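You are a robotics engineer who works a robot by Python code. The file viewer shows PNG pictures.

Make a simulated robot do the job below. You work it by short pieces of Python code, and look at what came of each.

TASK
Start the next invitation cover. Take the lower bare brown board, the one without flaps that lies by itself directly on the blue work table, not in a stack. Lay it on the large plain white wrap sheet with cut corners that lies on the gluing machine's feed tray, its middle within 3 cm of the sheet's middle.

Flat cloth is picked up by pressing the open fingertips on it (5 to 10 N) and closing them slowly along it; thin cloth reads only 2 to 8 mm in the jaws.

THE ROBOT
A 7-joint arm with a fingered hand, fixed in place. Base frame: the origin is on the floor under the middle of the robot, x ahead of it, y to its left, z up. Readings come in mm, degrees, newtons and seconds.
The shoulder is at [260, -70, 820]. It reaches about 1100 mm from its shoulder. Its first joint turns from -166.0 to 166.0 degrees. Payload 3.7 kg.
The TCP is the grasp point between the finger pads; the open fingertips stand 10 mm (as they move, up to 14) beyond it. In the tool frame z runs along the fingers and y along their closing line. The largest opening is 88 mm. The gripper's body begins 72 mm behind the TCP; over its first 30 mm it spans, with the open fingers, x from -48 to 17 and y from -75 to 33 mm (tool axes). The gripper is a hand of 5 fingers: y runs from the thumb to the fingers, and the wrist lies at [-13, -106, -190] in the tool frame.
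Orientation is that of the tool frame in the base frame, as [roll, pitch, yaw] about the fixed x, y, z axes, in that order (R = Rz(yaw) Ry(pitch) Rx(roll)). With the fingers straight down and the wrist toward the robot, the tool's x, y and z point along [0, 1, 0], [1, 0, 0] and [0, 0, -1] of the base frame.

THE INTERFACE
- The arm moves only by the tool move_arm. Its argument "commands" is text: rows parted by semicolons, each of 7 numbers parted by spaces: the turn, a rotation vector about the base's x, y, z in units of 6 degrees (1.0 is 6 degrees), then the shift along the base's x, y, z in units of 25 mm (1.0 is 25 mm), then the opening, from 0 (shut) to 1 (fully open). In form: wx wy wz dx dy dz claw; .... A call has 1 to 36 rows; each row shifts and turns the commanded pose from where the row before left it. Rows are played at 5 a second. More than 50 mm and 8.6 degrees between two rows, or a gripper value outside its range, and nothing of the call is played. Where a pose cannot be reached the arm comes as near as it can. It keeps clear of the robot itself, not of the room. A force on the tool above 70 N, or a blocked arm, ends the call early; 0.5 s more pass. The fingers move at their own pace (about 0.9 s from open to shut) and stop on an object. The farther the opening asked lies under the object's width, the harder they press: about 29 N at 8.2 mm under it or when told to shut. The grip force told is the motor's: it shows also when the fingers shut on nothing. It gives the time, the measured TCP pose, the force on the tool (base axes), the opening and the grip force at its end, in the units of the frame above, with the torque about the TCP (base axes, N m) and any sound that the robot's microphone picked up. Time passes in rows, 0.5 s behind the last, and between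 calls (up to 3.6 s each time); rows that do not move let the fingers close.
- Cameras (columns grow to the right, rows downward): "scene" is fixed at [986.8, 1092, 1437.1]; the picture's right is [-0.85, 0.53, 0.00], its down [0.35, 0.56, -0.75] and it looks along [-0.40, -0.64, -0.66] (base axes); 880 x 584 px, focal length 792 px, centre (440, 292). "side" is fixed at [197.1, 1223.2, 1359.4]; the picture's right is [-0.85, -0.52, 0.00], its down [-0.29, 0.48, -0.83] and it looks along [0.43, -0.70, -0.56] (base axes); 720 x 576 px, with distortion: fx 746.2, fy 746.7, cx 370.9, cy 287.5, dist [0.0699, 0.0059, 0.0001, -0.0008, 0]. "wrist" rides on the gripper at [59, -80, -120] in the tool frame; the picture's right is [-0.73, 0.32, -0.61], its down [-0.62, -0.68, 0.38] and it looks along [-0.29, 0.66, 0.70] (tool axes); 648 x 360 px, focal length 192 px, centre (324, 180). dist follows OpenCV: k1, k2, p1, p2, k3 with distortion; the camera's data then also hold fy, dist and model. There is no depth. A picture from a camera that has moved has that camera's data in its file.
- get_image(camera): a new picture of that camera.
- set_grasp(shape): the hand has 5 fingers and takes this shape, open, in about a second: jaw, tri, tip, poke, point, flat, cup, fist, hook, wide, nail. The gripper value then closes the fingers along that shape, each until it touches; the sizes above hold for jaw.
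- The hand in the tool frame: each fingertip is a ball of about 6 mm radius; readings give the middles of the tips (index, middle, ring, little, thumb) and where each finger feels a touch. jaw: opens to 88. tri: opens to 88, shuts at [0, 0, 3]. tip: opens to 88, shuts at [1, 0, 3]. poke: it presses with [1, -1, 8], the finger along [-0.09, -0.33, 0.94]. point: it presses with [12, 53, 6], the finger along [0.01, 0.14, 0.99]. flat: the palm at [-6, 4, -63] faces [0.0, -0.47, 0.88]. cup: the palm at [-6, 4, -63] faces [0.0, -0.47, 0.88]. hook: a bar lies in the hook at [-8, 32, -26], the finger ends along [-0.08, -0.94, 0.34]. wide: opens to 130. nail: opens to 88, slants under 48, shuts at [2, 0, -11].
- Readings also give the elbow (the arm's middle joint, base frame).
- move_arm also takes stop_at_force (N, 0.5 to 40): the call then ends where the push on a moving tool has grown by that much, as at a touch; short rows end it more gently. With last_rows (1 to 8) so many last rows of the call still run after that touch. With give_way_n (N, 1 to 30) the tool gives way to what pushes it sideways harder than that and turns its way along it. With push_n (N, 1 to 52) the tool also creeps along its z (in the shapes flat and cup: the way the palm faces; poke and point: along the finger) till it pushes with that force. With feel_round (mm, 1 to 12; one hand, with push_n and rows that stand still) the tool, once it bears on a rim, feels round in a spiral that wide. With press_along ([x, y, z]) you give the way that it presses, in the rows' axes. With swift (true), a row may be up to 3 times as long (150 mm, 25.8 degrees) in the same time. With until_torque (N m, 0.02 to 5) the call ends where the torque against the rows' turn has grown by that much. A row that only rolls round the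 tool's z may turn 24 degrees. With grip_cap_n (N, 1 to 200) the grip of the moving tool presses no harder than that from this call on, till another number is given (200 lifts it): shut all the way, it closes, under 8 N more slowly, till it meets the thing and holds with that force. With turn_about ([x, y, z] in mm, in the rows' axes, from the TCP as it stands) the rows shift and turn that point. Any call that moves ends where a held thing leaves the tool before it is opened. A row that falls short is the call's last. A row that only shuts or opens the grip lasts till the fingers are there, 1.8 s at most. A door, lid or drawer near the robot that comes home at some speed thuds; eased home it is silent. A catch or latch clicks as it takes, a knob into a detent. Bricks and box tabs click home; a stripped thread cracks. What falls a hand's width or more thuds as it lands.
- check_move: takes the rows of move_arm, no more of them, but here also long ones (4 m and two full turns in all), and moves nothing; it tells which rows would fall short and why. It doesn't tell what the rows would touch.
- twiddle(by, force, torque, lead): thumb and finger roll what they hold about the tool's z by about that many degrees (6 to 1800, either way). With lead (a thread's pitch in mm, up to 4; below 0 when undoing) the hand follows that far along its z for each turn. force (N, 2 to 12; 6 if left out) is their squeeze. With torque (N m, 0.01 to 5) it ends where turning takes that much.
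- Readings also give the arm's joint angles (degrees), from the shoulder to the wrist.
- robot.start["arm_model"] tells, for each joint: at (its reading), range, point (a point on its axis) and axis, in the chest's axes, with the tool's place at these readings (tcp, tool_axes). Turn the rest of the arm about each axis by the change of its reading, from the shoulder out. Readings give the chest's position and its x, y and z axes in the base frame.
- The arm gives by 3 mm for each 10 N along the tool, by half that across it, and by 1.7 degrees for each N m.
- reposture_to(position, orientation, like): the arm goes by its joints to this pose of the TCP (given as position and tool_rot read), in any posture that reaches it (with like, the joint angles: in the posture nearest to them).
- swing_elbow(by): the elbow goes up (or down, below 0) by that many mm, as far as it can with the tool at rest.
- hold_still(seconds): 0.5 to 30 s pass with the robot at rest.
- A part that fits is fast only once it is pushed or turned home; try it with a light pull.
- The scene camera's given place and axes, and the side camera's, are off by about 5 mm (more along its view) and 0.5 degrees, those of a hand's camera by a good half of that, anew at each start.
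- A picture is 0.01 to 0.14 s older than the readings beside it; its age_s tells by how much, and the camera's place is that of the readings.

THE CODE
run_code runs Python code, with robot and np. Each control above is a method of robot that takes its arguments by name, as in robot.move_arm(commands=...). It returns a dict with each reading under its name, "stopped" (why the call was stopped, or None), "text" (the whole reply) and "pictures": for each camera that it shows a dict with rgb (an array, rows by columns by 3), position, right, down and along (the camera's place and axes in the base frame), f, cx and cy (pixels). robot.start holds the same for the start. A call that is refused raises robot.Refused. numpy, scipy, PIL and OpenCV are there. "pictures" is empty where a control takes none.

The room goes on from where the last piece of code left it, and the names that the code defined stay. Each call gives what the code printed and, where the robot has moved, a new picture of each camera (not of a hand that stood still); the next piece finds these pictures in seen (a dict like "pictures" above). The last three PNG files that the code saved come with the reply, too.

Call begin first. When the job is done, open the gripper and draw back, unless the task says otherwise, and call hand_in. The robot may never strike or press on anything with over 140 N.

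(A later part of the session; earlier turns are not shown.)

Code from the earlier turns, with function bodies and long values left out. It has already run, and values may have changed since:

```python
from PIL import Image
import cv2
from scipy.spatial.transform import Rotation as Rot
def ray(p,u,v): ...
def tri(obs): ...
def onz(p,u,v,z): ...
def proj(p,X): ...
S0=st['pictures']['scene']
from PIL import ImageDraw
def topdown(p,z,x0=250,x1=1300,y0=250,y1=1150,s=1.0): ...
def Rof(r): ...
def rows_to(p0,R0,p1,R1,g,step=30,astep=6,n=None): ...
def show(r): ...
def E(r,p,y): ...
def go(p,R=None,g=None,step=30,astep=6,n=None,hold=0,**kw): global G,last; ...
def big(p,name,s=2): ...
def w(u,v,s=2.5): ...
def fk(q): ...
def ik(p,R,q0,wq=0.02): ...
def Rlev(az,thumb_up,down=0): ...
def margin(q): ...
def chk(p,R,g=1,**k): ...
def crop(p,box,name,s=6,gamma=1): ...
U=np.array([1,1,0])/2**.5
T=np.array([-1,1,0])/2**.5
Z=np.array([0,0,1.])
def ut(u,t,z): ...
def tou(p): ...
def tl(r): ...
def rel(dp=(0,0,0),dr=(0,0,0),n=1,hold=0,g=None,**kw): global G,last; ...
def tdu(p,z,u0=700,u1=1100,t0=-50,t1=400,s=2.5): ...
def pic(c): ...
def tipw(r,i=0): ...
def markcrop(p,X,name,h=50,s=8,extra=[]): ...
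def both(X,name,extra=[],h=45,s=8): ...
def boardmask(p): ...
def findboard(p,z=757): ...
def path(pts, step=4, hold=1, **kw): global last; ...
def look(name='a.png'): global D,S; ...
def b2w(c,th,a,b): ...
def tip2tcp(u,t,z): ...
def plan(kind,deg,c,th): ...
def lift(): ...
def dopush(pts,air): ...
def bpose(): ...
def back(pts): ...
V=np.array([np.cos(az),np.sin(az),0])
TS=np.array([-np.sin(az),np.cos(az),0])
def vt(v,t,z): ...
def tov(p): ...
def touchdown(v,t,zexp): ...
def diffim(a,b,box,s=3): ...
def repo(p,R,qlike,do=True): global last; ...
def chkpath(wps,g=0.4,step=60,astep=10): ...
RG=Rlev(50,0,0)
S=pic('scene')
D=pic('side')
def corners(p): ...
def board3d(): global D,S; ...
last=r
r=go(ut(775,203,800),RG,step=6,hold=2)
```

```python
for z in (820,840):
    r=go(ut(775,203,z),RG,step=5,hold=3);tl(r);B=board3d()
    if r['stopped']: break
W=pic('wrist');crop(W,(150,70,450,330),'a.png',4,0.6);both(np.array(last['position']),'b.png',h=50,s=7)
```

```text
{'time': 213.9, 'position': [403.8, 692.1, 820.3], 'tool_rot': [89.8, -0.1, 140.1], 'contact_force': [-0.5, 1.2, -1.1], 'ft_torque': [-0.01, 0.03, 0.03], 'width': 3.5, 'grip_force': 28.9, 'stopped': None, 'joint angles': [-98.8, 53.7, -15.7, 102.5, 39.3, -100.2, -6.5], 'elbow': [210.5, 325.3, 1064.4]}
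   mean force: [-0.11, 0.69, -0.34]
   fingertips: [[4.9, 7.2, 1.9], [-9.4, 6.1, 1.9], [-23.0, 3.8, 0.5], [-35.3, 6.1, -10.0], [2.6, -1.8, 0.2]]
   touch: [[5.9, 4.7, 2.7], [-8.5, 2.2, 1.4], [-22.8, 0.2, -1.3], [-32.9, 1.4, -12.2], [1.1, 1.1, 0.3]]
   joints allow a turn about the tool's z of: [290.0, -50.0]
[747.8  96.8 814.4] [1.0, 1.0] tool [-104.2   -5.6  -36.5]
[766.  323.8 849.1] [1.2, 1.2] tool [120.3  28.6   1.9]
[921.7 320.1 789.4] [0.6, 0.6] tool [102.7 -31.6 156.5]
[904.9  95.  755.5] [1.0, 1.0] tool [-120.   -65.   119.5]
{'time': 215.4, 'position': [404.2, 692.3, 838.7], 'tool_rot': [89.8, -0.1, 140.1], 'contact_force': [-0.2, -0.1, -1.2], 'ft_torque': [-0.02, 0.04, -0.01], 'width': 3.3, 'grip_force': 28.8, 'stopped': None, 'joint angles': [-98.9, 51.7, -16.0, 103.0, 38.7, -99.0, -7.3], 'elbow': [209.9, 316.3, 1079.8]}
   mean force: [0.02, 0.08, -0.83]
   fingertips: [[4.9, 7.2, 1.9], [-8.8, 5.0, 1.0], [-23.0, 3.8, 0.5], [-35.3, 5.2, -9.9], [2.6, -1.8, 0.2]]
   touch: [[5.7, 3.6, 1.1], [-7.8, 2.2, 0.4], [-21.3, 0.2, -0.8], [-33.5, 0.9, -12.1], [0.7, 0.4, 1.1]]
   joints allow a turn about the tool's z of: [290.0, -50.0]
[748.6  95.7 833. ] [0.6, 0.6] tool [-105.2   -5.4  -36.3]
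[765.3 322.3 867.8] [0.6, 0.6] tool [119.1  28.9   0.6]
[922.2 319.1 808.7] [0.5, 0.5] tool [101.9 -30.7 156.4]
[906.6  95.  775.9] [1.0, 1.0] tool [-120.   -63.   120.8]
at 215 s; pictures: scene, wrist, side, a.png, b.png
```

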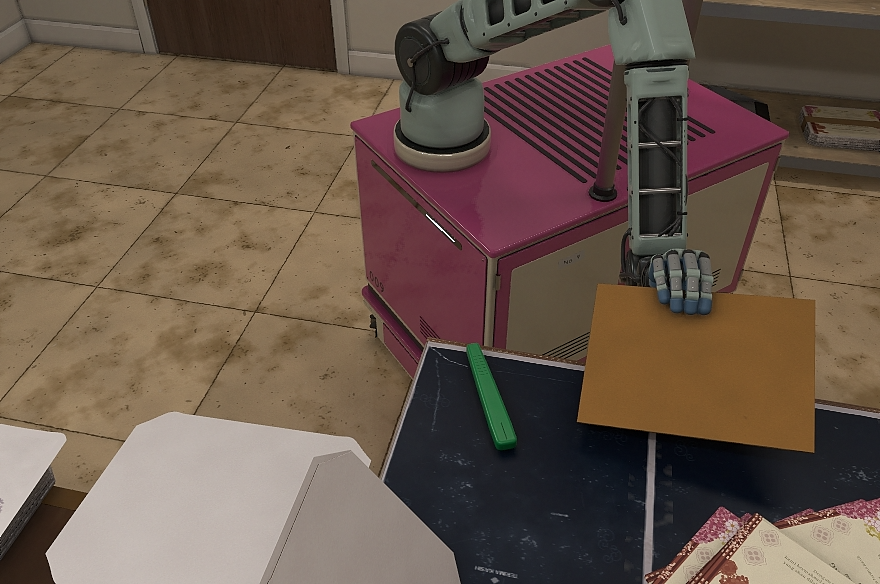

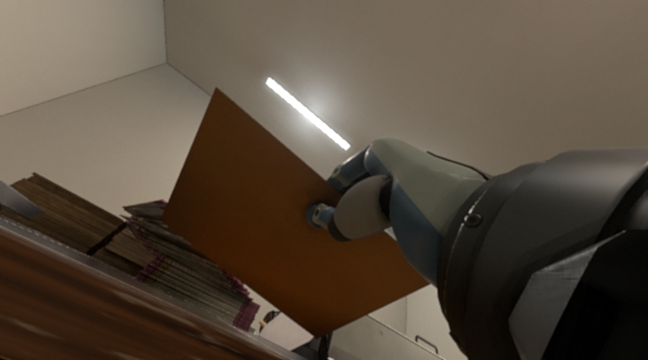

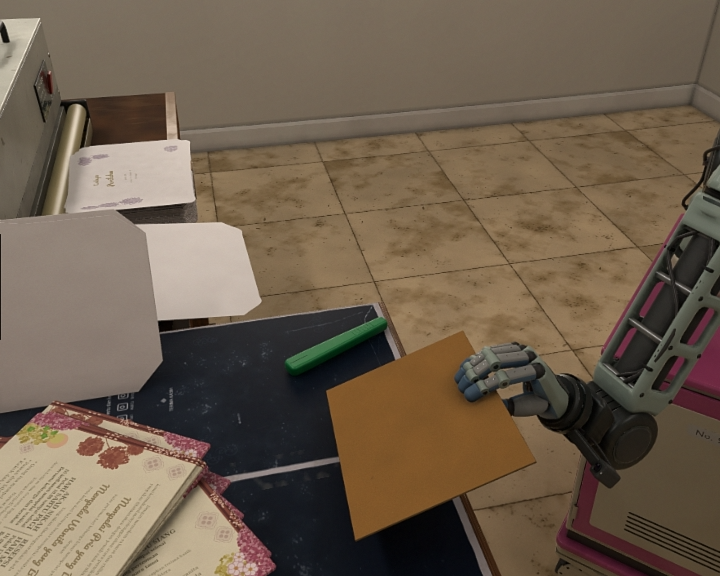

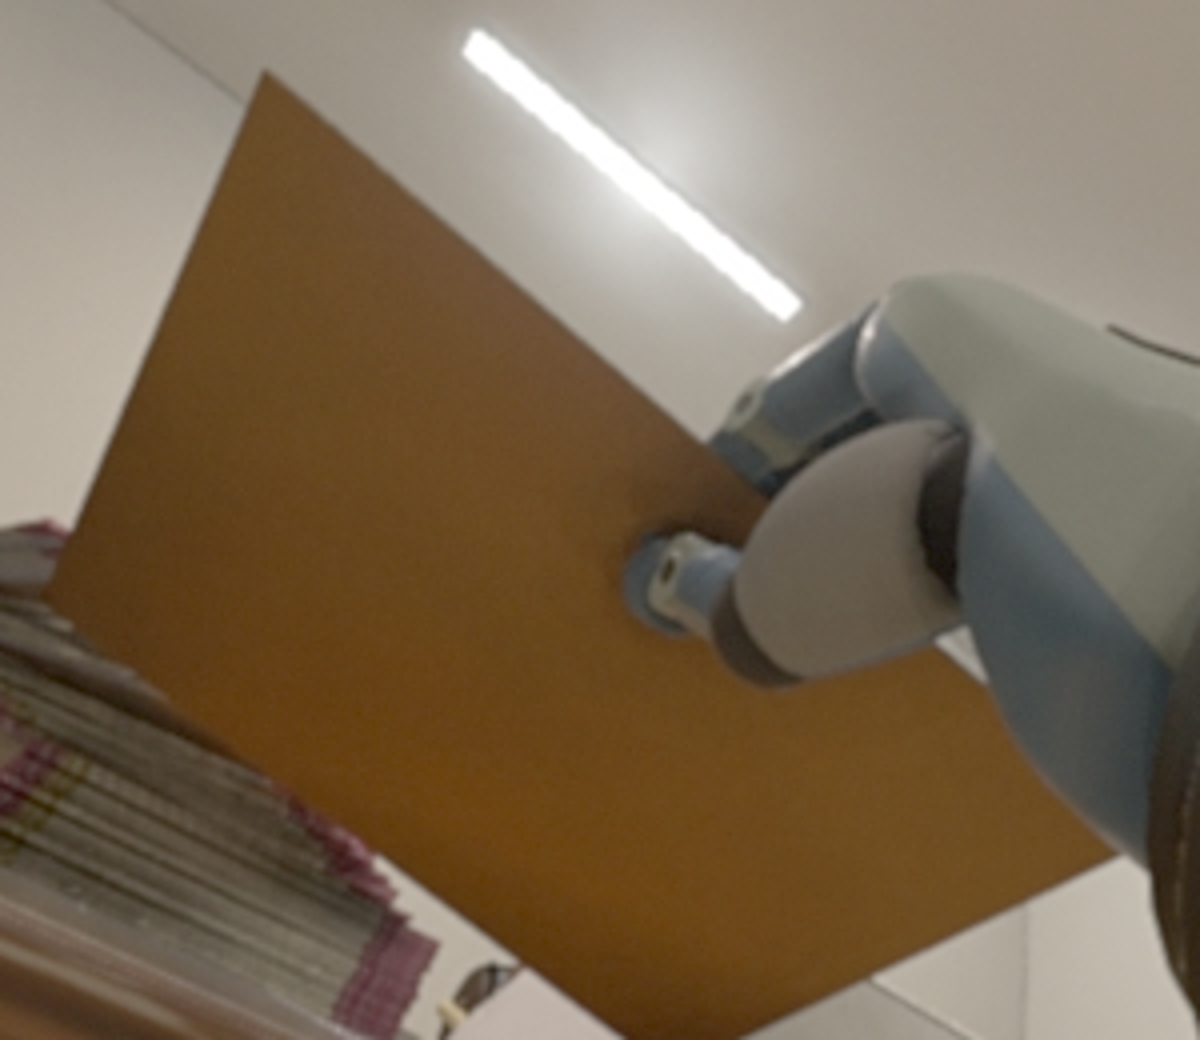

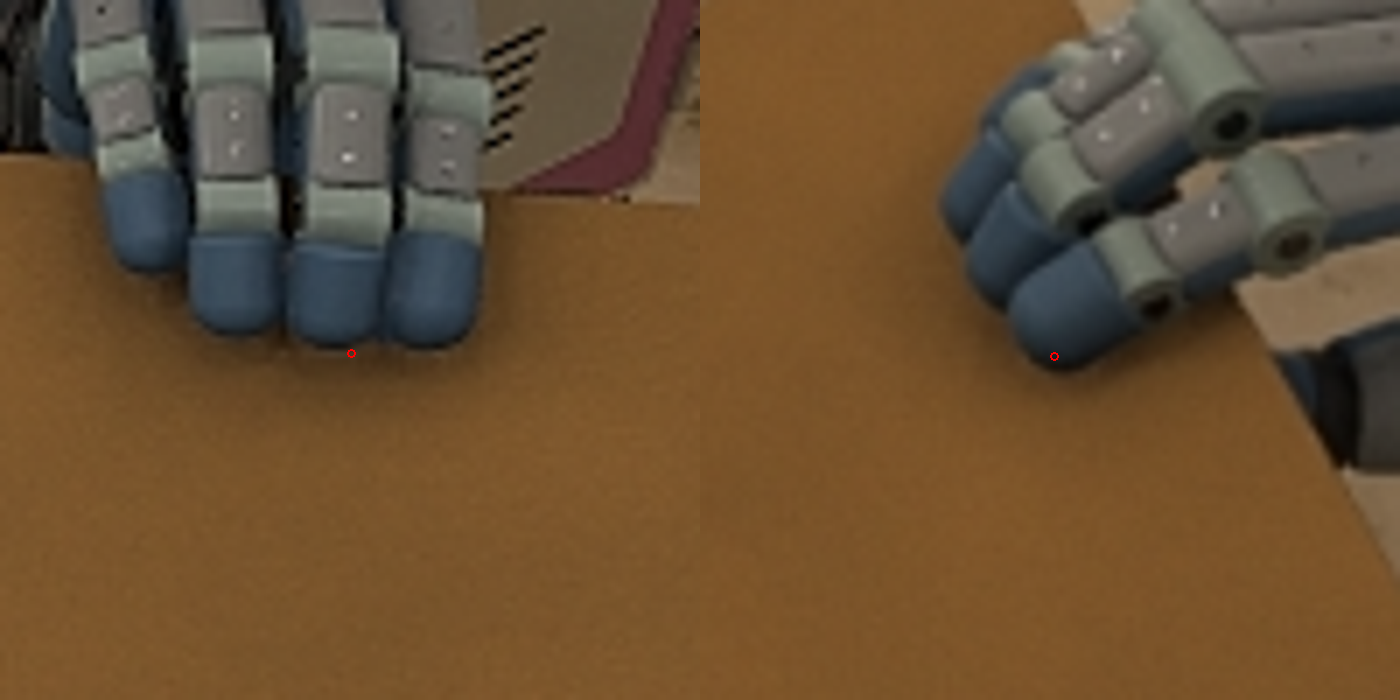

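```python
r=robot.hold_still(seconds=8);last=r;tl(r);B=board3d()
RS=Rlev(55.5,0,0)
chkpath([(ut(790,203,865),RG),(ut(800,0,865),Rlev(52,0,0)),(vt(800,-303,865),RS),(vt(944,-303,850),RS),(vt(944,-303,812),RS),(vt(935,-303,742),RS),(vt(880,-303,742),RS)],g=0,step=40)
```

```text
mean force: [0.01, -0.03, -0.46]
   fingertips: [[5.3, 6.0, 3.3], [-8.8, 5.0, 1.0], [-23.0, 3.8, 0.5], [-35.7, 6.6, -11.2], [1.4, -2.1, -0.1]]
   touch: [[6.4, 3.7, 1.7], [-8.7, 1.8, 1.1], [-23.2, -0.4, -1.6], -, [-0.7, 1.2, 0.3]]
[748.6  95.4 835.8] [0.5, 0.5] tool [-105.4   -2.8  -36.7]
[765.8 322.3 864. ] [0.5, 0.5] tool [118.9  25.4   1.5]
[923.7 317.6 807.1] [0.5, 0.5] tool [ 99.7 -31.8 158.2]
[907.   92.7 778.8] [0.8, 0.8] tool [-122.7  -60.1  120.8]
wp ends row 1; wp ends row 7; wp ends row 14; wp ends row 18; wp ends row 19; wp ends row 21; wp ends row 23; 
 every row is in reach
at 223 s; pictures: scene, wrist, side
```

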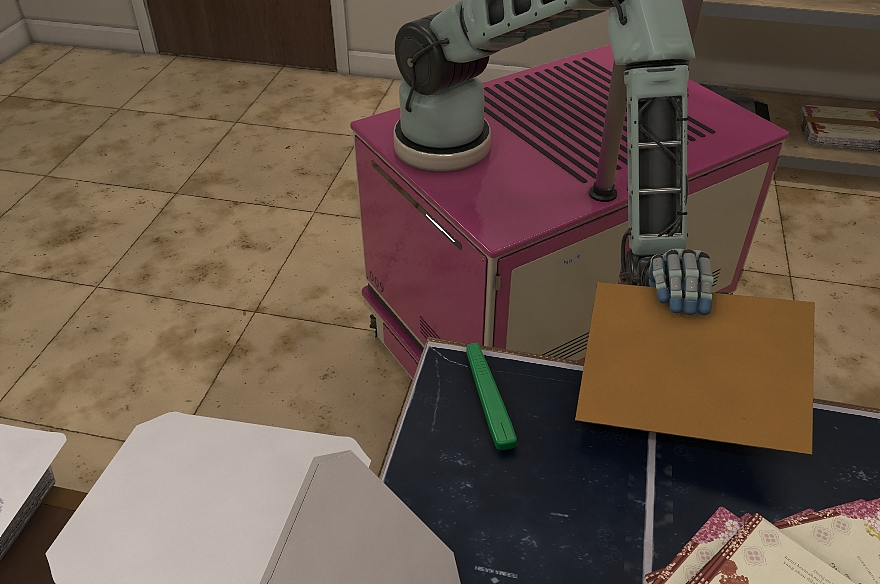

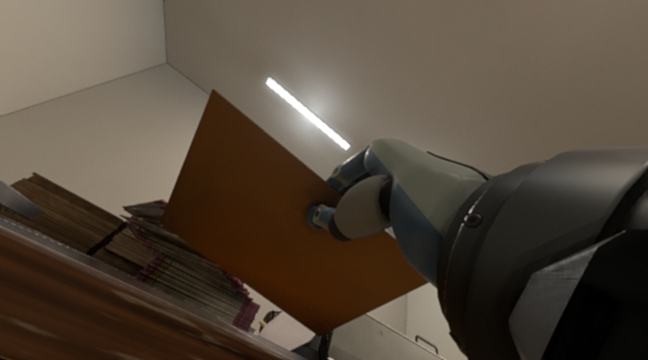

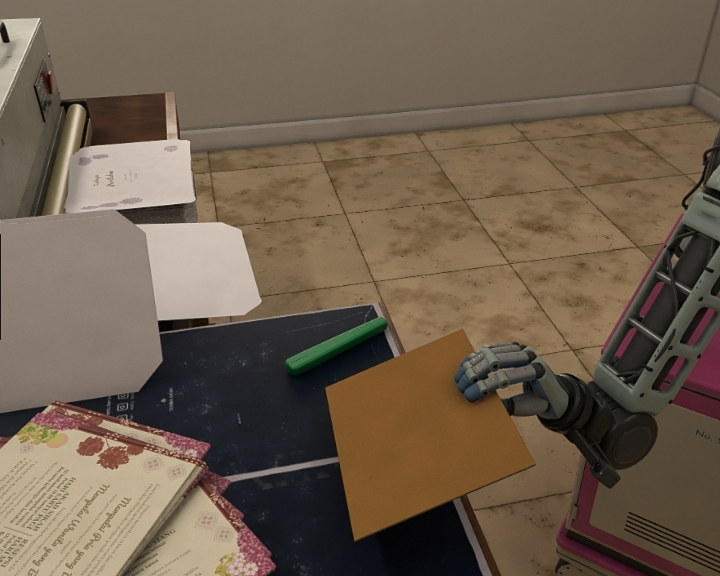

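```python
r=go(ut(800,203,872),RG,step=8)
if not r['stopped']:
    r=go(ut(815,-20,872),Rlev(52,0,0),step=12,hold=2);tl(r)
B=board3d()
```

```text
{'time': 225.1, 'position': [421.5, 709.6, 872.6], 'tool_rot': [90.1, 0.0, 139.7], 'contact_force': [0.3, -0.2, -1.2], 'ft_torque': [-0.06, 0.04, 0.0], 'width': 3.3, 'grip_force': 29.3, 'stopped': None, 'joint angles': [-98.3, 49.7, -17.7, 100.5, 37.5, -94.3, -8.8], 'elbow': [217.0, 311.6, 1091.1]}
{'time': 230.1, 'position': [591.1, 560.0, 873.4], 'tool_rot': [90.1, 0.0, 141.8], 'contact_force': [0.2, 1.8, -0.8], 'ft_torque': [-0.03, 0.0, -0.05], 'width': 2.7, 'grip_force': 28.7, 'stopped': None, 'joint angles': [-85.4, 44.5, -25.7, 118.5, 22.7, -102.5, 11.2], 'elbow': [304.9, 279.5, 1126.1]}
   mean force: [0.14, 0.0, -0.49]
   fingertips: [[5.1, 6.6, 1.7], [-8.8, 5.0, 1.0], [-23.4, 4.7, 0.8], [-35.0, 7.2, -10.8], [0.9, -2.6, -0.2]]
   touch: [[5.3, 4.0, 1.5], [-9.2, 1.5, 0.8], [-22.1, 1.0, 0.4], -, [-0.1, 0.5, 1.6]]
   joints allow a turn about the tool's z of: [300.0, -110.0]
[ 790.5 -132.9  869. ] [1.6, 1.6] tool [-107.4   -4.4  -36.4]
[798.3  95.3 892.9] [1.4, 1.4] tool [118.3  19.5  -1.6]
[954.6  98.4 836.4] [1.2, 1.2] tool [102.8 -36.8 154. ]
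[ 949.8 -129.3  812.8] [1.1, 1.1] tool [-122.6  -60.4  122.3]
at 230 s; pictures: scene, wrist, side
```

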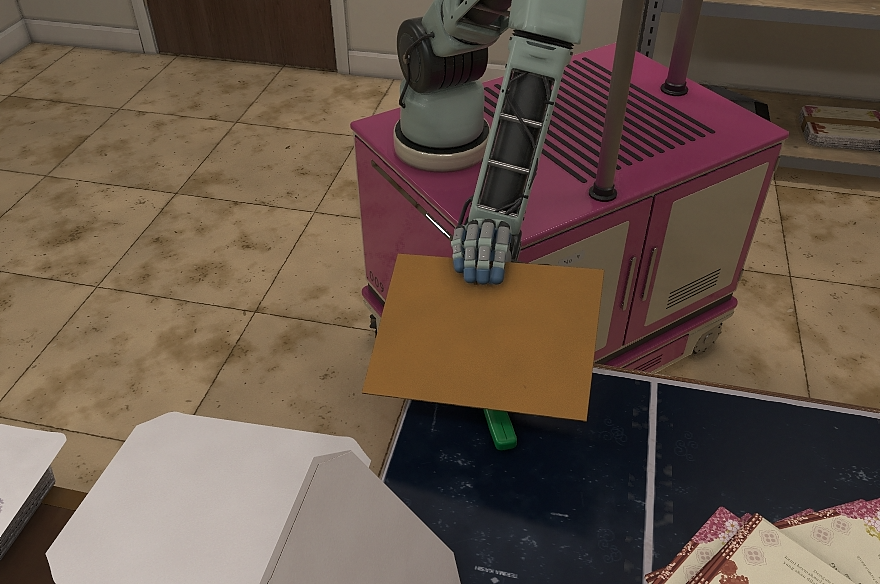

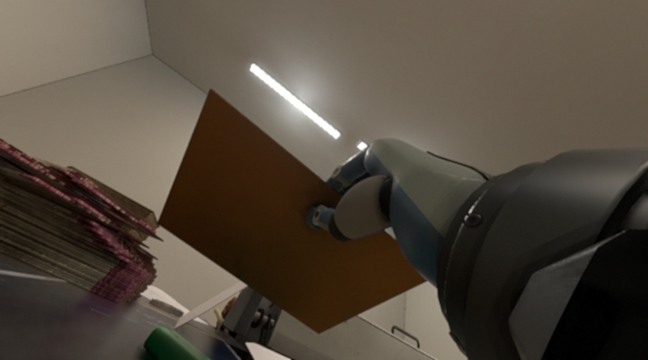

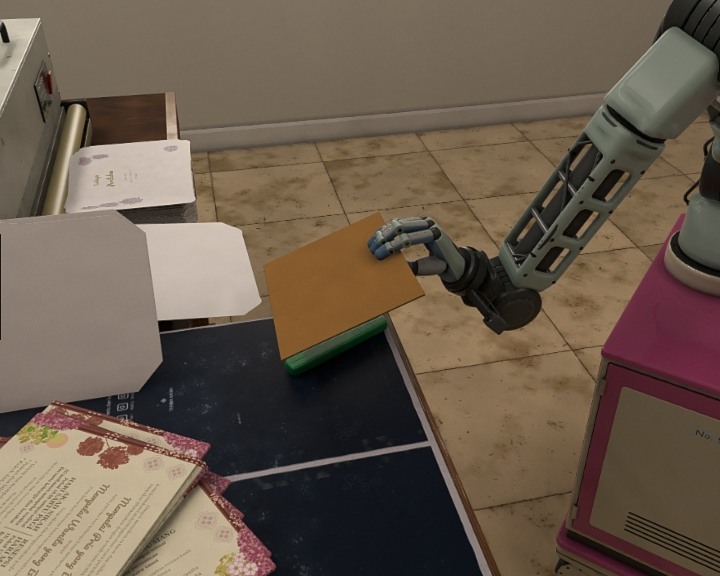

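```python
r=go(vt(850,-303,870),RS,step=12);
if not r['stopped']:
    r=go(vt(935,-303,850),RS,step=8,hold=3);tl(r)
B=board3d();print([tov(b) for b in B])
```

```text
{'time': 234.7, 'position': [794.0, 424.0, 868.1], 'tool_rot': [90.1, -0.1, 145.5], 'contact_force': [-0.5, 0.0, -1.2], 'ft_torque': [0.01, 0.04, 0.02], 'width': 2.6, 'grip_force': 29.0, 'stopped': None, 'joint angles': [-65.0, 50.1, -35.7, 114.1, 5.0, -107.4, 31.7], 'elbow': [441.6, 260.7, 1094.1]}
{'time': 237.8, 'position': [854.6, 490.9, 850.9], 'tool_rot': [90.1, -0.2, 145.4], 'contact_force': [-0.3, 0.1, -0.6], 'ft_torque': [-0.03, 0.05, -0.01], 'width': 2.4, 'grip_force': 28.8, 'stopped': None, 'joint angles': [-62.3, 56.7, -33.7, 98.7, 6.9, -98.7, 30.9], 'elbow': [471.6, 279.5, 1047.3]}
   mean force: [-0.05, -0.09, -0.27]
   fingertips: [[5.1, 6.6, 1.7], [-8.0, 4.8, 1.4], [-23.5, 3.1, 0.4], [-34.3, 5.6, -10.9], [0.9, -2.6, -0.2]]
   touch: [[5.0, 3.3, 1.6], [-8.1, 0.8, 0.5], [-22.3, -0.3, -0.9], [-34.1, 0.8, -11.3], [0.1, 0.2, 2.4]]
   joints allow a turn about the tool's z of: [360.0, -220.0]
[ 931.1 -368.6  843.9] [1.2, 1.2] tool [-105.9   -6.7  -40.1]
[ 928.5 -140.   872.7] [0.2, 0.2] tool [119.4  21.3  -1.4]
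[1080.4 -113.7  902.2] [13.6, 13.6] tool [118.   51.2 152.7]
[1084.3 -153.8  805.1] [0.9, 0.9] tool [ 77.6 -45.8 149.5]
[1090.  -356.   784.6] [1.4, 1.4] tool [-122.4  -65.7  118.6]
[array([ 911.9, -413.6,  843.9]), array([ 920.6, -185.2,  872.7]), array([1073.6, -166.3,  902.2]), array([1075.5, -206.5,  805.1]), array([1071.3, -408.8,  784.6])]
at 238 s; pictures: scene, wrist, side
```

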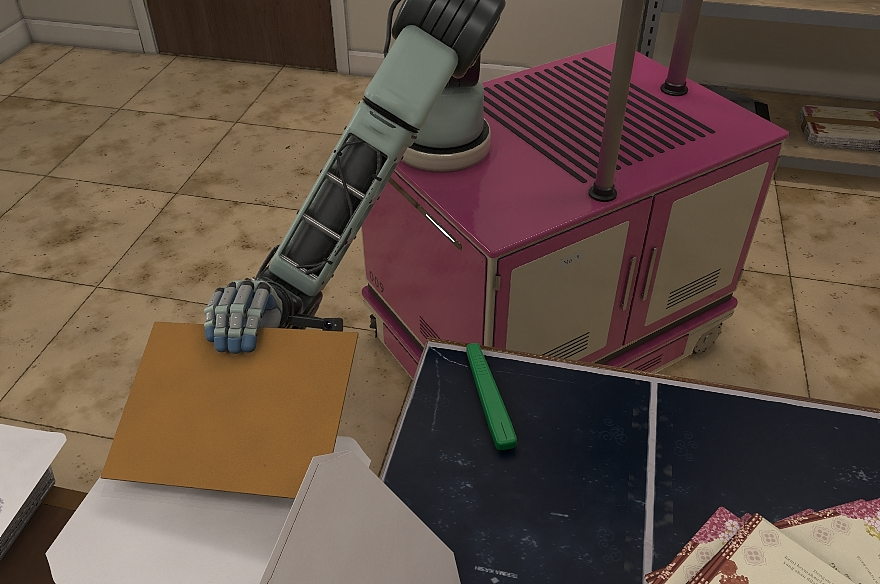

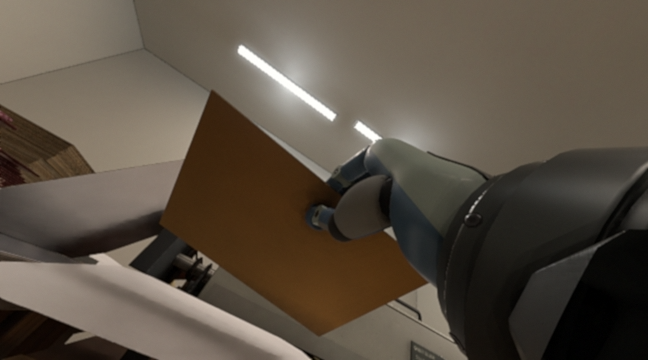

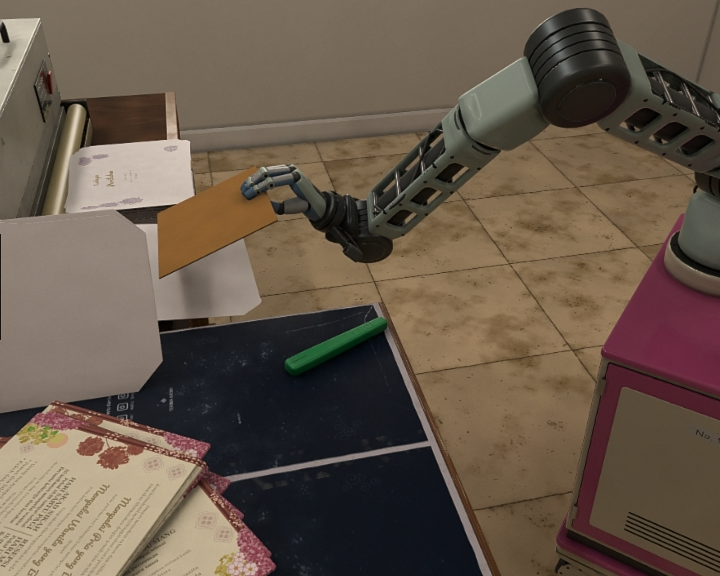

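```python
RS=Rlev(56.3,0,0)*Rot.from_euler('z',-3,degrees=True)
r=go(vt(941,-303,822),RS,step=5,astep=1,hold=1)
for v,z in [(941,808),(937,793),(934,775)]:
    r=go(vt(v,-303,z),RS,step=3,stop_at_force=3)
    if r['stopped']:break
r=robot.hold_still(seconds=0.6);last=r;tl(r);print(tov(last['position']))
B=board3d();print([tov(b) for b in B])
W=pic('wrist');crop(W,(120,70,480,360),'a.png',4,0.7);diffim(S0,S,(0,330,420,584)).save('b.png')
```

```text
{'time': 239.3, 'position': [856.0, 492.5, 822.5], 'tool_rot': [90.2, 3.2, 146.7], 'contact_force': [0.2, -0.5, -0.5], 'ft_torque': [-0.06, 0.0, 0.0], 'width': 2.9, 'grip_force': 29.7, 'stopped': None, 'joint angles': [-61.3, 60.2, -34.1, 96.7, 5.5, -101.5, 29.7], 'elbow': [483.4, 290.1, 1021.0]}
{'time': 240.8, 'position': [854.7, 494.9, 806.0], 'tool_rot': [90.0, 3.2, 146.1], 'contact_force': [-0.1, -0.1, -1.1], 'ft_torque': [-0.02, -0.02, -0.02], 'width': 2.9, 'grip_force': 29.0, 'stopped': None, 'joint angles': [-61.7, 62.0, -34.0, 96.1, 7.3, -102.2, 29.4], 'elbow': [485.6, 295.8, 1006.4]}
{'time': 242.3, 'position': [855.7, 488.8, 794.2], 'tool_rot': [90.0, 3.1, 146.1], 'contact_force': [1.1, -0.5, 0.0], 'ft_torque': [-0.02, 0.0, -0.01], 'width': 2.9, 'grip_force': 29.3, 'stopped': None, 'joint angles': [-61.1, 63.0, -33.5, 96.2, 7.5, -103.4, 29.3], 'elbow': [488.7, 297.0, 1001.8]}
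{'time': 244.1, 'position': [851.8, 488.4, 775.1], 'tool_rot': [90.0, 2.8, 146.5], 'contact_force': [0.8, 0.3, -0.6], 'ft_torque': [-0.03, -0.03, 0.01], 'width': 2.6, 'grip_force': 28.9, 'stopped': None, 'joint angles': [-60.7, 64.5, -32.5, 96.2, 7.8, -104.9, 29.4], 'elbow': [493.1, 300.2, 988.8]}
   mean force: [0.2, 0.23, -0.08]
   fingertips: [[4.8, 5.9, 2.0], [-9.1, 5.0, 2.7], [-22.5, 4.6, 0.5], [-34.8, 4.1, -11.1], [1.9, -4.6, 1.1]]
   touch: [[4.0, 1.9, 1.6], [-8.0, 0.4, 0.8], [-22.7, 0.0, 1.5], [-34.4, -0.6, -10.7], [-0.3, -1.0, 0.7]]
[ 934.1 -302.9  775.4]
[ 929.8 -369.3  771.5] [2.1, 2.1] tool [-106.4   -8.7  -39.8]
[ 921.7 -139.4  776.4] [2.2, 2.2] tool [120.1   6.5  -2.3]
[1079.3  -98.1  897.8] [6.4, 6.4] tool [124.  128.1 160.3]
[1085.2 -172.3  745.9] [5.3, 5.3] tool [ 57.  -27.  151.5]
[1097.8 -357.4  758.6] [2.6, 2.6] tool [-127.3  -22.6  127.3]
[array([ 910.6, -414.3,  771.5]), array([ 913.8, -184.3,  776.4]), array([1073.2, -150.7,  897.8]), array([1075.5, -225.1,  745.9]), array([1079.1, -410.6,  758.6])]
at 245 s; pictures: scene, wrist, side, a.png, b.png
```

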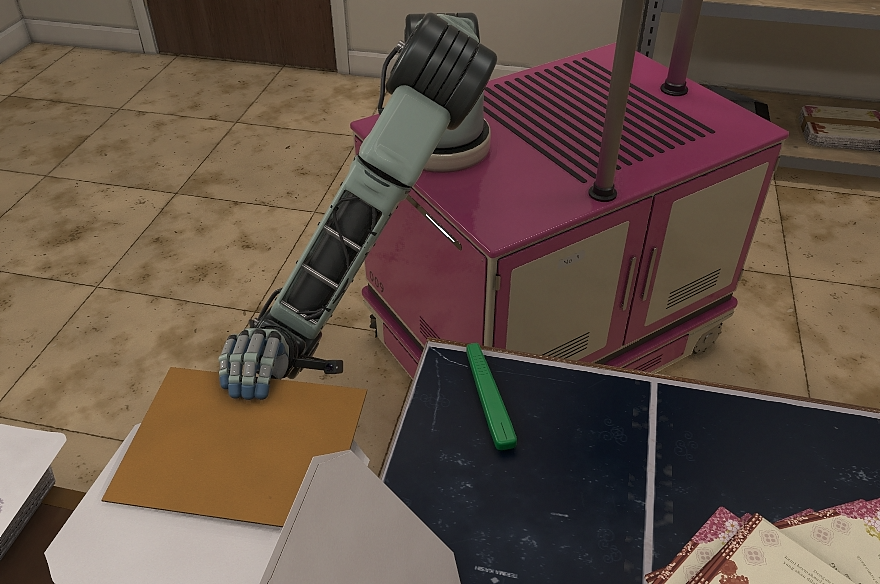

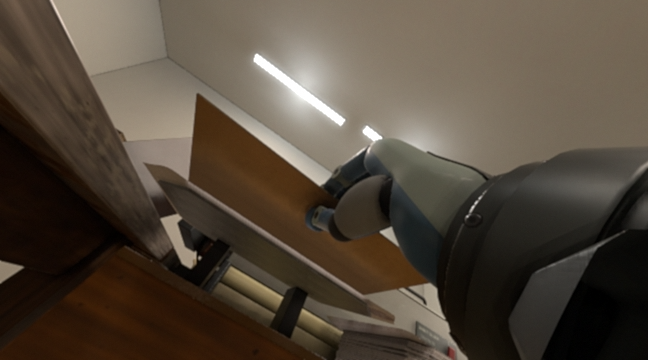

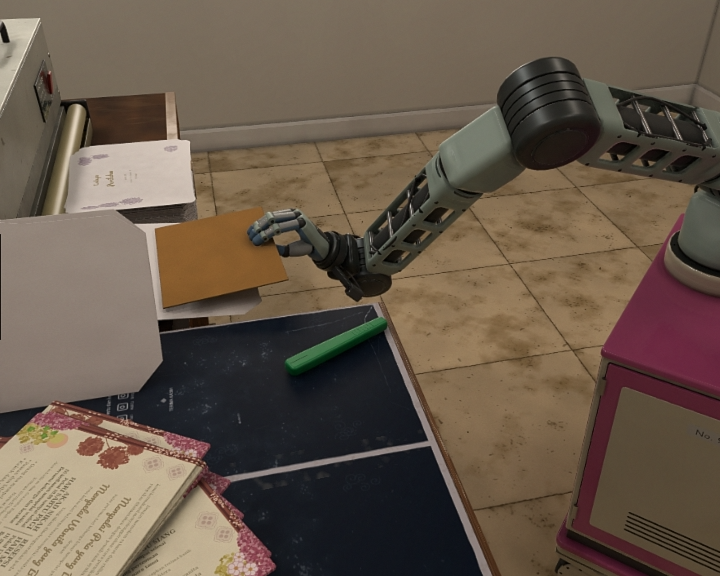

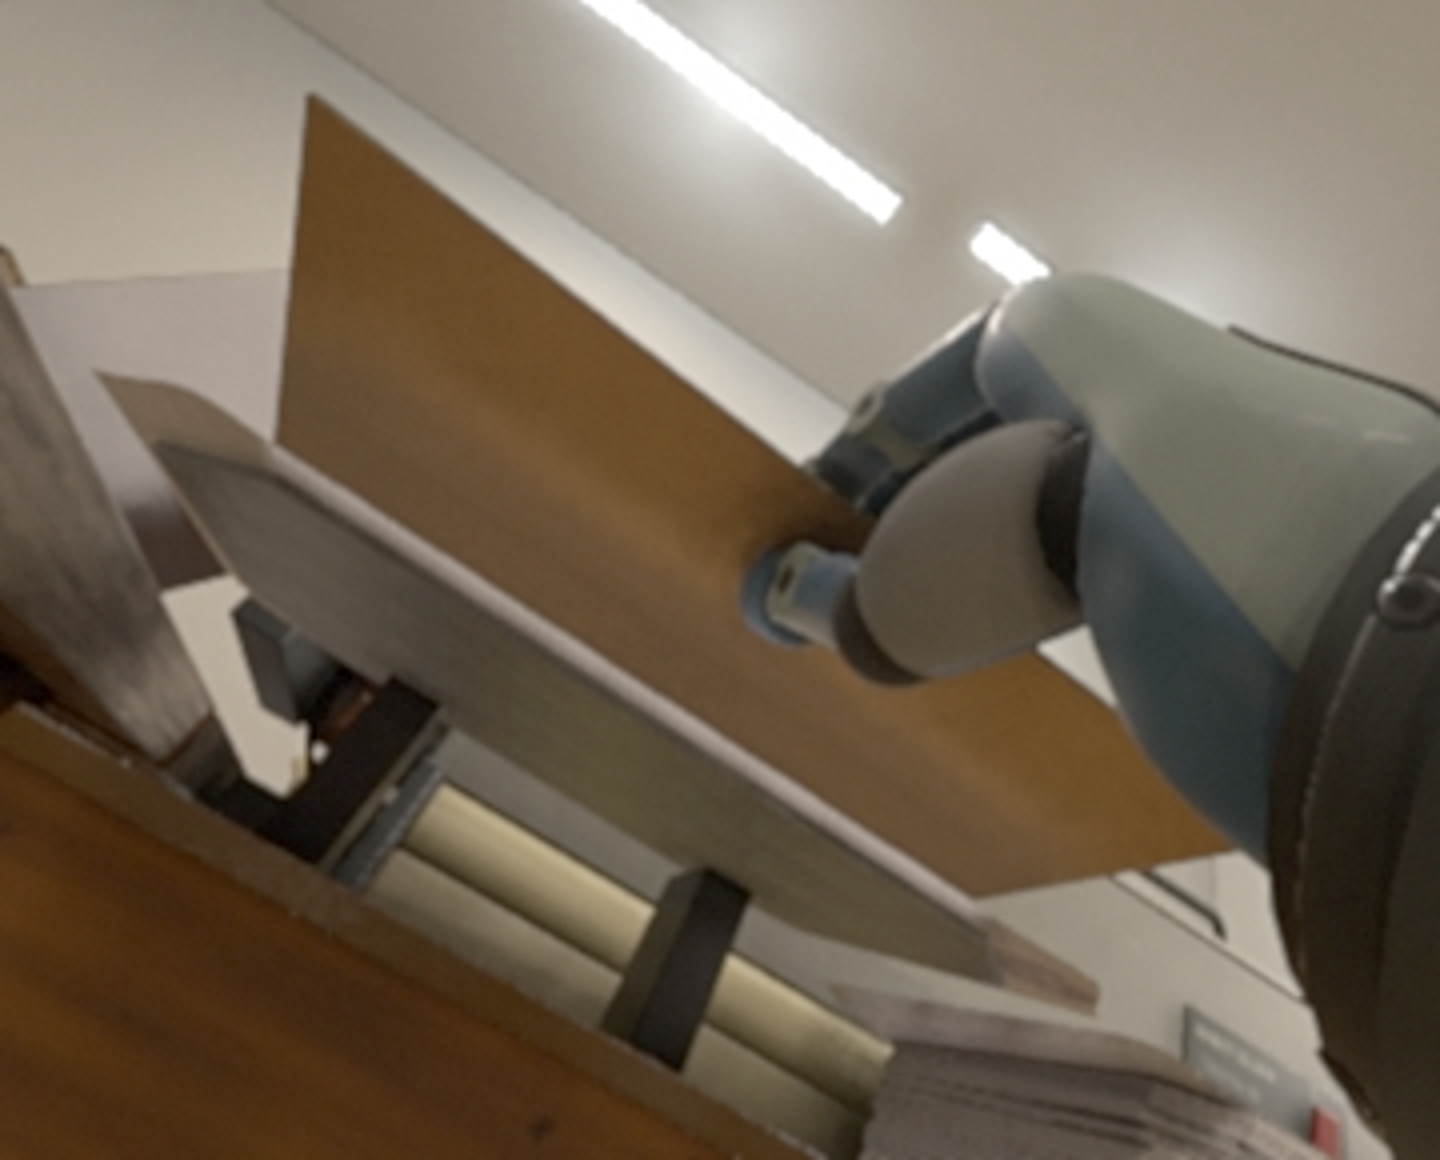

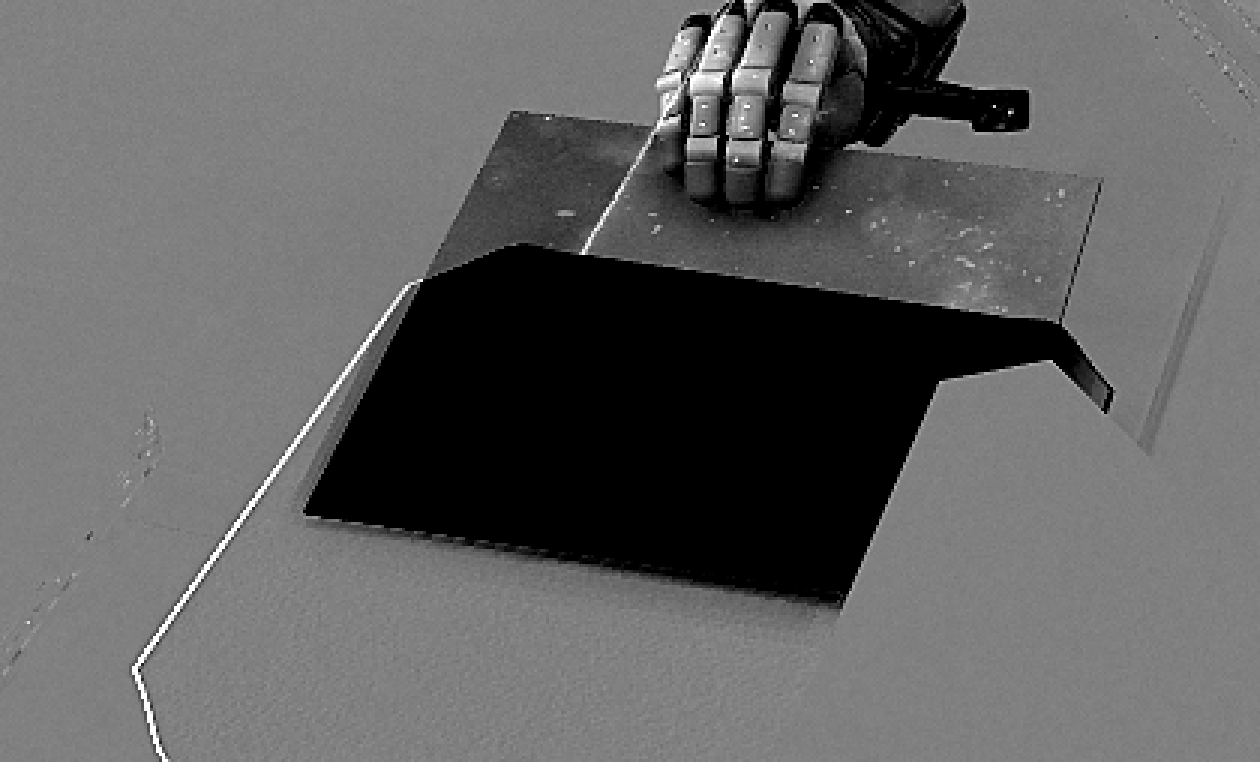

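```python
for v,z in [(933,760),(933.5,749)]:
    r=go(vt(v,-303,z),RS,step=2,stop_at_force=2)
    if r['stopped']:break
r=robot.hold_still(seconds=0.6);last=r;tl(r);print(tov(last['position']))
B=board3d();print([tov(b) for b in B])
W=pic('wrist');crop(W,(120,70,480,360),'a.png',4,0.7)
```

```text
{'time': 246.6, 'position': [852.0, 486.8, 760.4], 'tool_rot': [90.0, 3.2, 146.6], 'contact_force': [0.5, 0.0, -0.4], 'ft_torque': [-0.04, -0.05, 0.0], 'width': 2.3, 'grip_force': 28.6, 'stopped': None, 'joint angles': [-60.3, 66.0, -32.1, 95.5, 8.0, -105.9, 28.8], 'elbow': [496.0, 302.3, 977.4]}
{'time': 248.2, 'position': [850.3, 488.4, 749.3], 'tool_rot': [90.0, 3.3, 146.5], 'contact_force': [-0.7, -0.1, -0.5], 'ft_torque': [-0.03, -0.04, 0.0], 'width': 2.2, 'grip_force': 28.7, 'stopped': None, 'joint angles': [-60.2, 67.1, -31.6, 95.0, 8.4, -106.4, 28.4], 'elbow': [498.9, 304.2, 972.5]}
   mean force: [-0.05, -0.65, -0.08]
   fingertips: [[5.1, 4.1, 2.0], [-9.1, 5.0, 2.7], [-22.3, 4.0, -0.5], [-35.7, 4.3, -11.3], [1.9, -4.6, 1.1]]
   touch: [[5.2, 2.1, 1.7], [-8.7, 1.4, 3.1], [-21.6, 0.5, 0.7], -, [0.3, -1.9, 1.0]]
[ 932.9 -301.9  749.4]
[1096.2 -357.6  757. ] [2.1, 2.1] tool [-129.7    0.1  126.4]
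[ 929.  -366.2  743.7] [1.7, 1.7] tool [-104.   -11.7  -39.2]
[ 921.4 -136.3  746.8] [0.1, 0.1] tool [122.2   4.5  -0.7]
[1078.9  -92.3  898.4] [7.7, 7.7] tool [125.2 156.5 162.3]
[1084.1 -174.6  735.9] [7.4, 7.4] tool [ 53.  -10.5 151. ]
[array([1077.5, -410.7,  757. ]), array([ 910. , -411.1,  743.7]), array([ 913.7, -181.1,  746.8]), array([1073.1, -144.9,  898.4]), array([1074.2, -227.4,  735.9])]
at 249 s; pictures: scene, wrist, side, a.png
```

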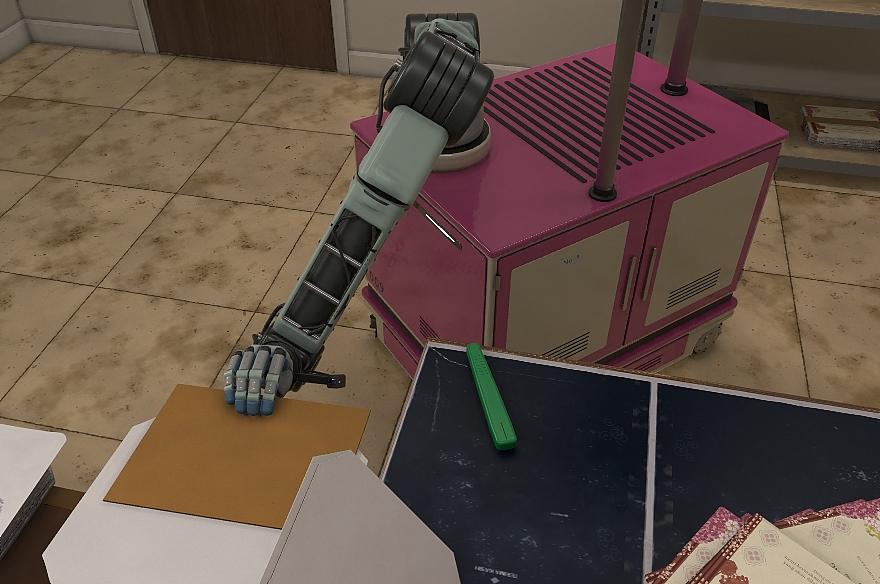

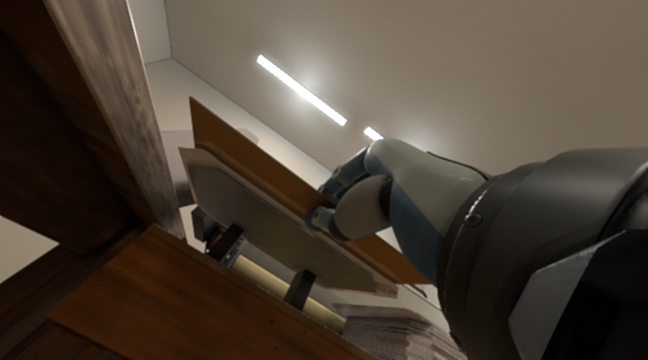

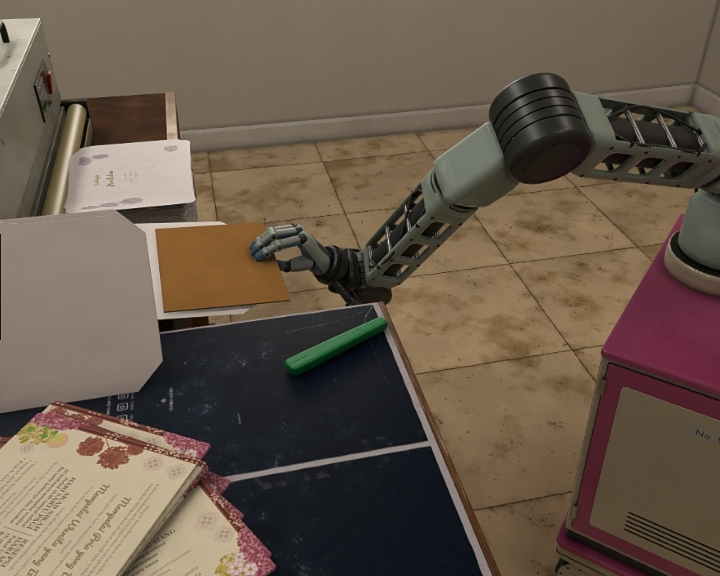

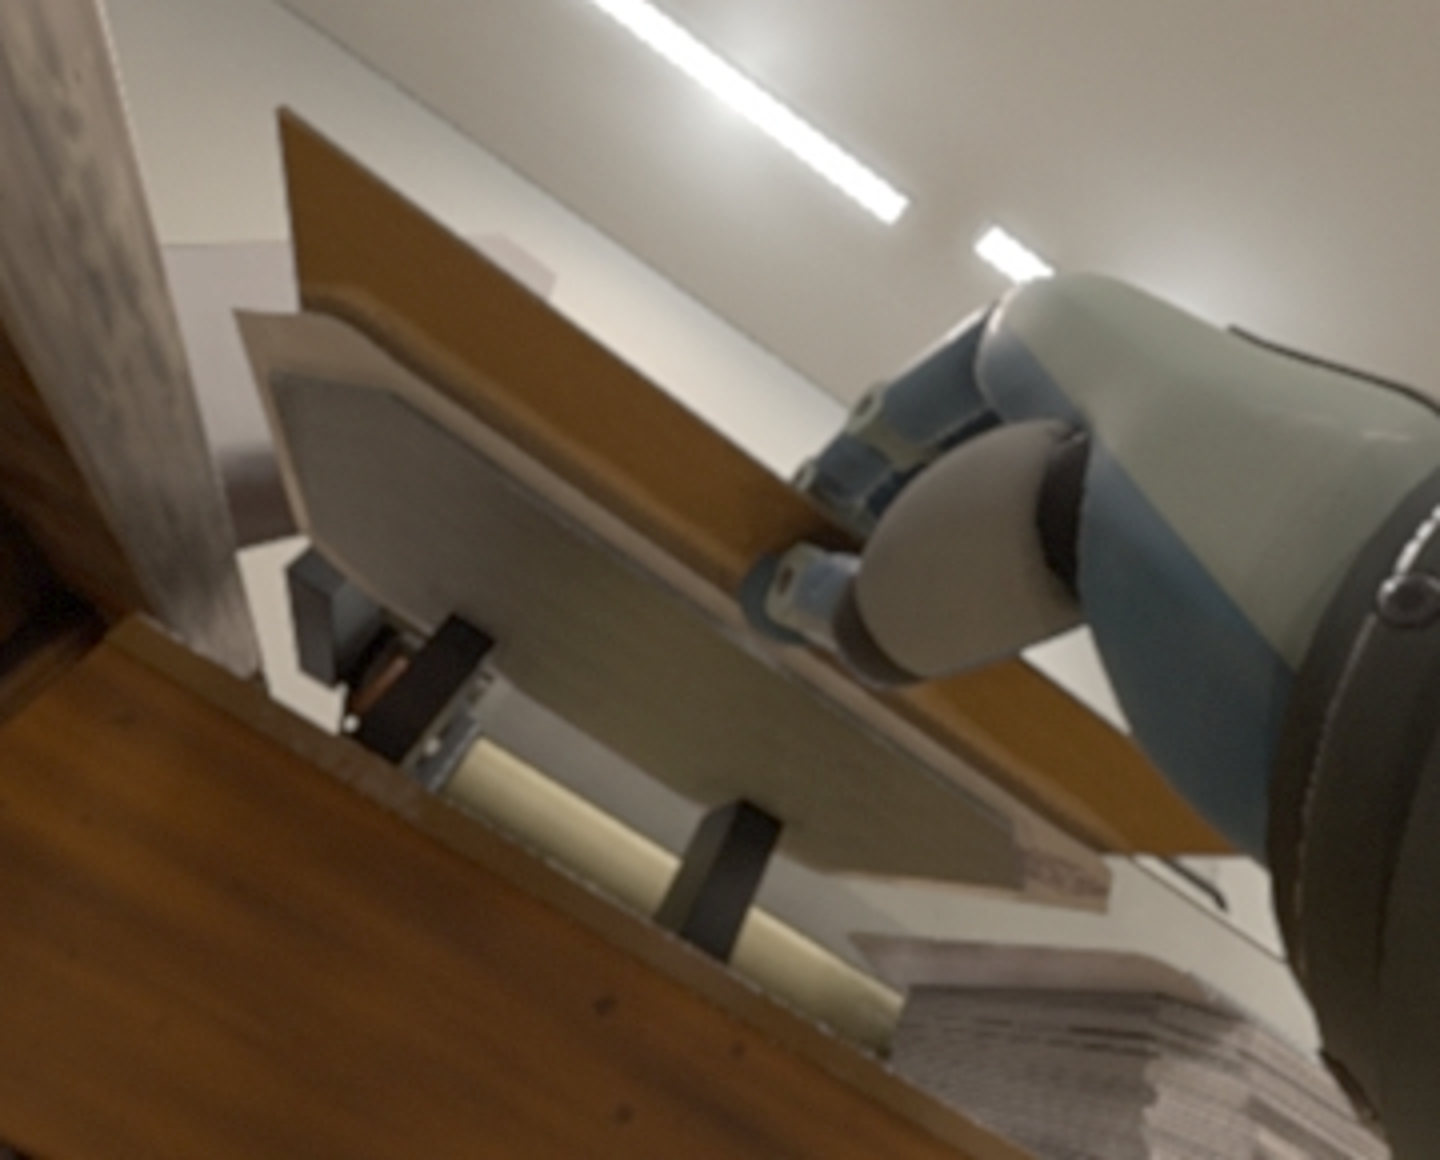

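```python
def sheetz(v): return 745.5+(v-966)*0.126+5   # in the fixed cameras' frame
def onsheet(p,u,v_,dz=0):
    o,d=ray(p,u,v_);n=Z-0.126*V;c=745.5-966*0.126+5+dz
    return o+d*(c-n@o)/(n@d)
def sheetview(p,s=3,v0=880,v1=1200,t0=-480,t1=-130,dz=0):
    ts=np.arange(t1,t0,-1/s);vs=np.arange(v1,v0,-1/s);TT,VV=np.meshgrid(ts,vs)
    P=VV.reshape(-1,1)*V+TT.reshape(-1,1)*TS+(sheetz(VV).reshape(-1,1)+dz)*Z
    uv=proj(p,P).astype(np.float32)-0.5
    im=cv2.remap(p['rgb'],uv[:,0].reshape(TT.shape),uv[:,1].reshape(TT.shape),cv2.INTER_CUBIC)
    im=Image.fromarray(im);d=ImageDraw.Draw(im)
    for t in range((int(t0)//50+1)*50,int(t1),50):
        d.line([((t1-t)*s,0),((t1-t)*s,im.height)],fill=(0,160,160));d.text(((t1-t)*s+2,2),'t'+str(t),fill=(255,255,0))
    for u in range((int(v0)//50+1)*50,int(v1),50):
        d.line([(0,(v1-u)*s),(im.width,(v1-u)*s)],fill=(0,160,160));d.text((2,(v1-u)*s+2),'v'+str(u),fill=(255,255,0))
    return im
def side2(ims,name):
    im=Image.new('RGB',(sum(i.width for i in ims),max(i.height for i in ims)));x=0
    for i in ims: im.paste(i,(x,0));x+=i.width
    im.save(name)
Sa=pic('scene');r=robot.hold_still(seconds=3);last=r;Sb=pic('scene')
diffim(Sa,Sb,(0,330,420,584)).save('a.png');diffim(S0,Sb,(0,330,420,584)).save('b.png')
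side2([sheetview(S0,2.2),sheetview(Sb,2.2)],'c.png')
```

```text
at 252 s; pictures: scene, wrist, side, a.png, b.png, c.png
```

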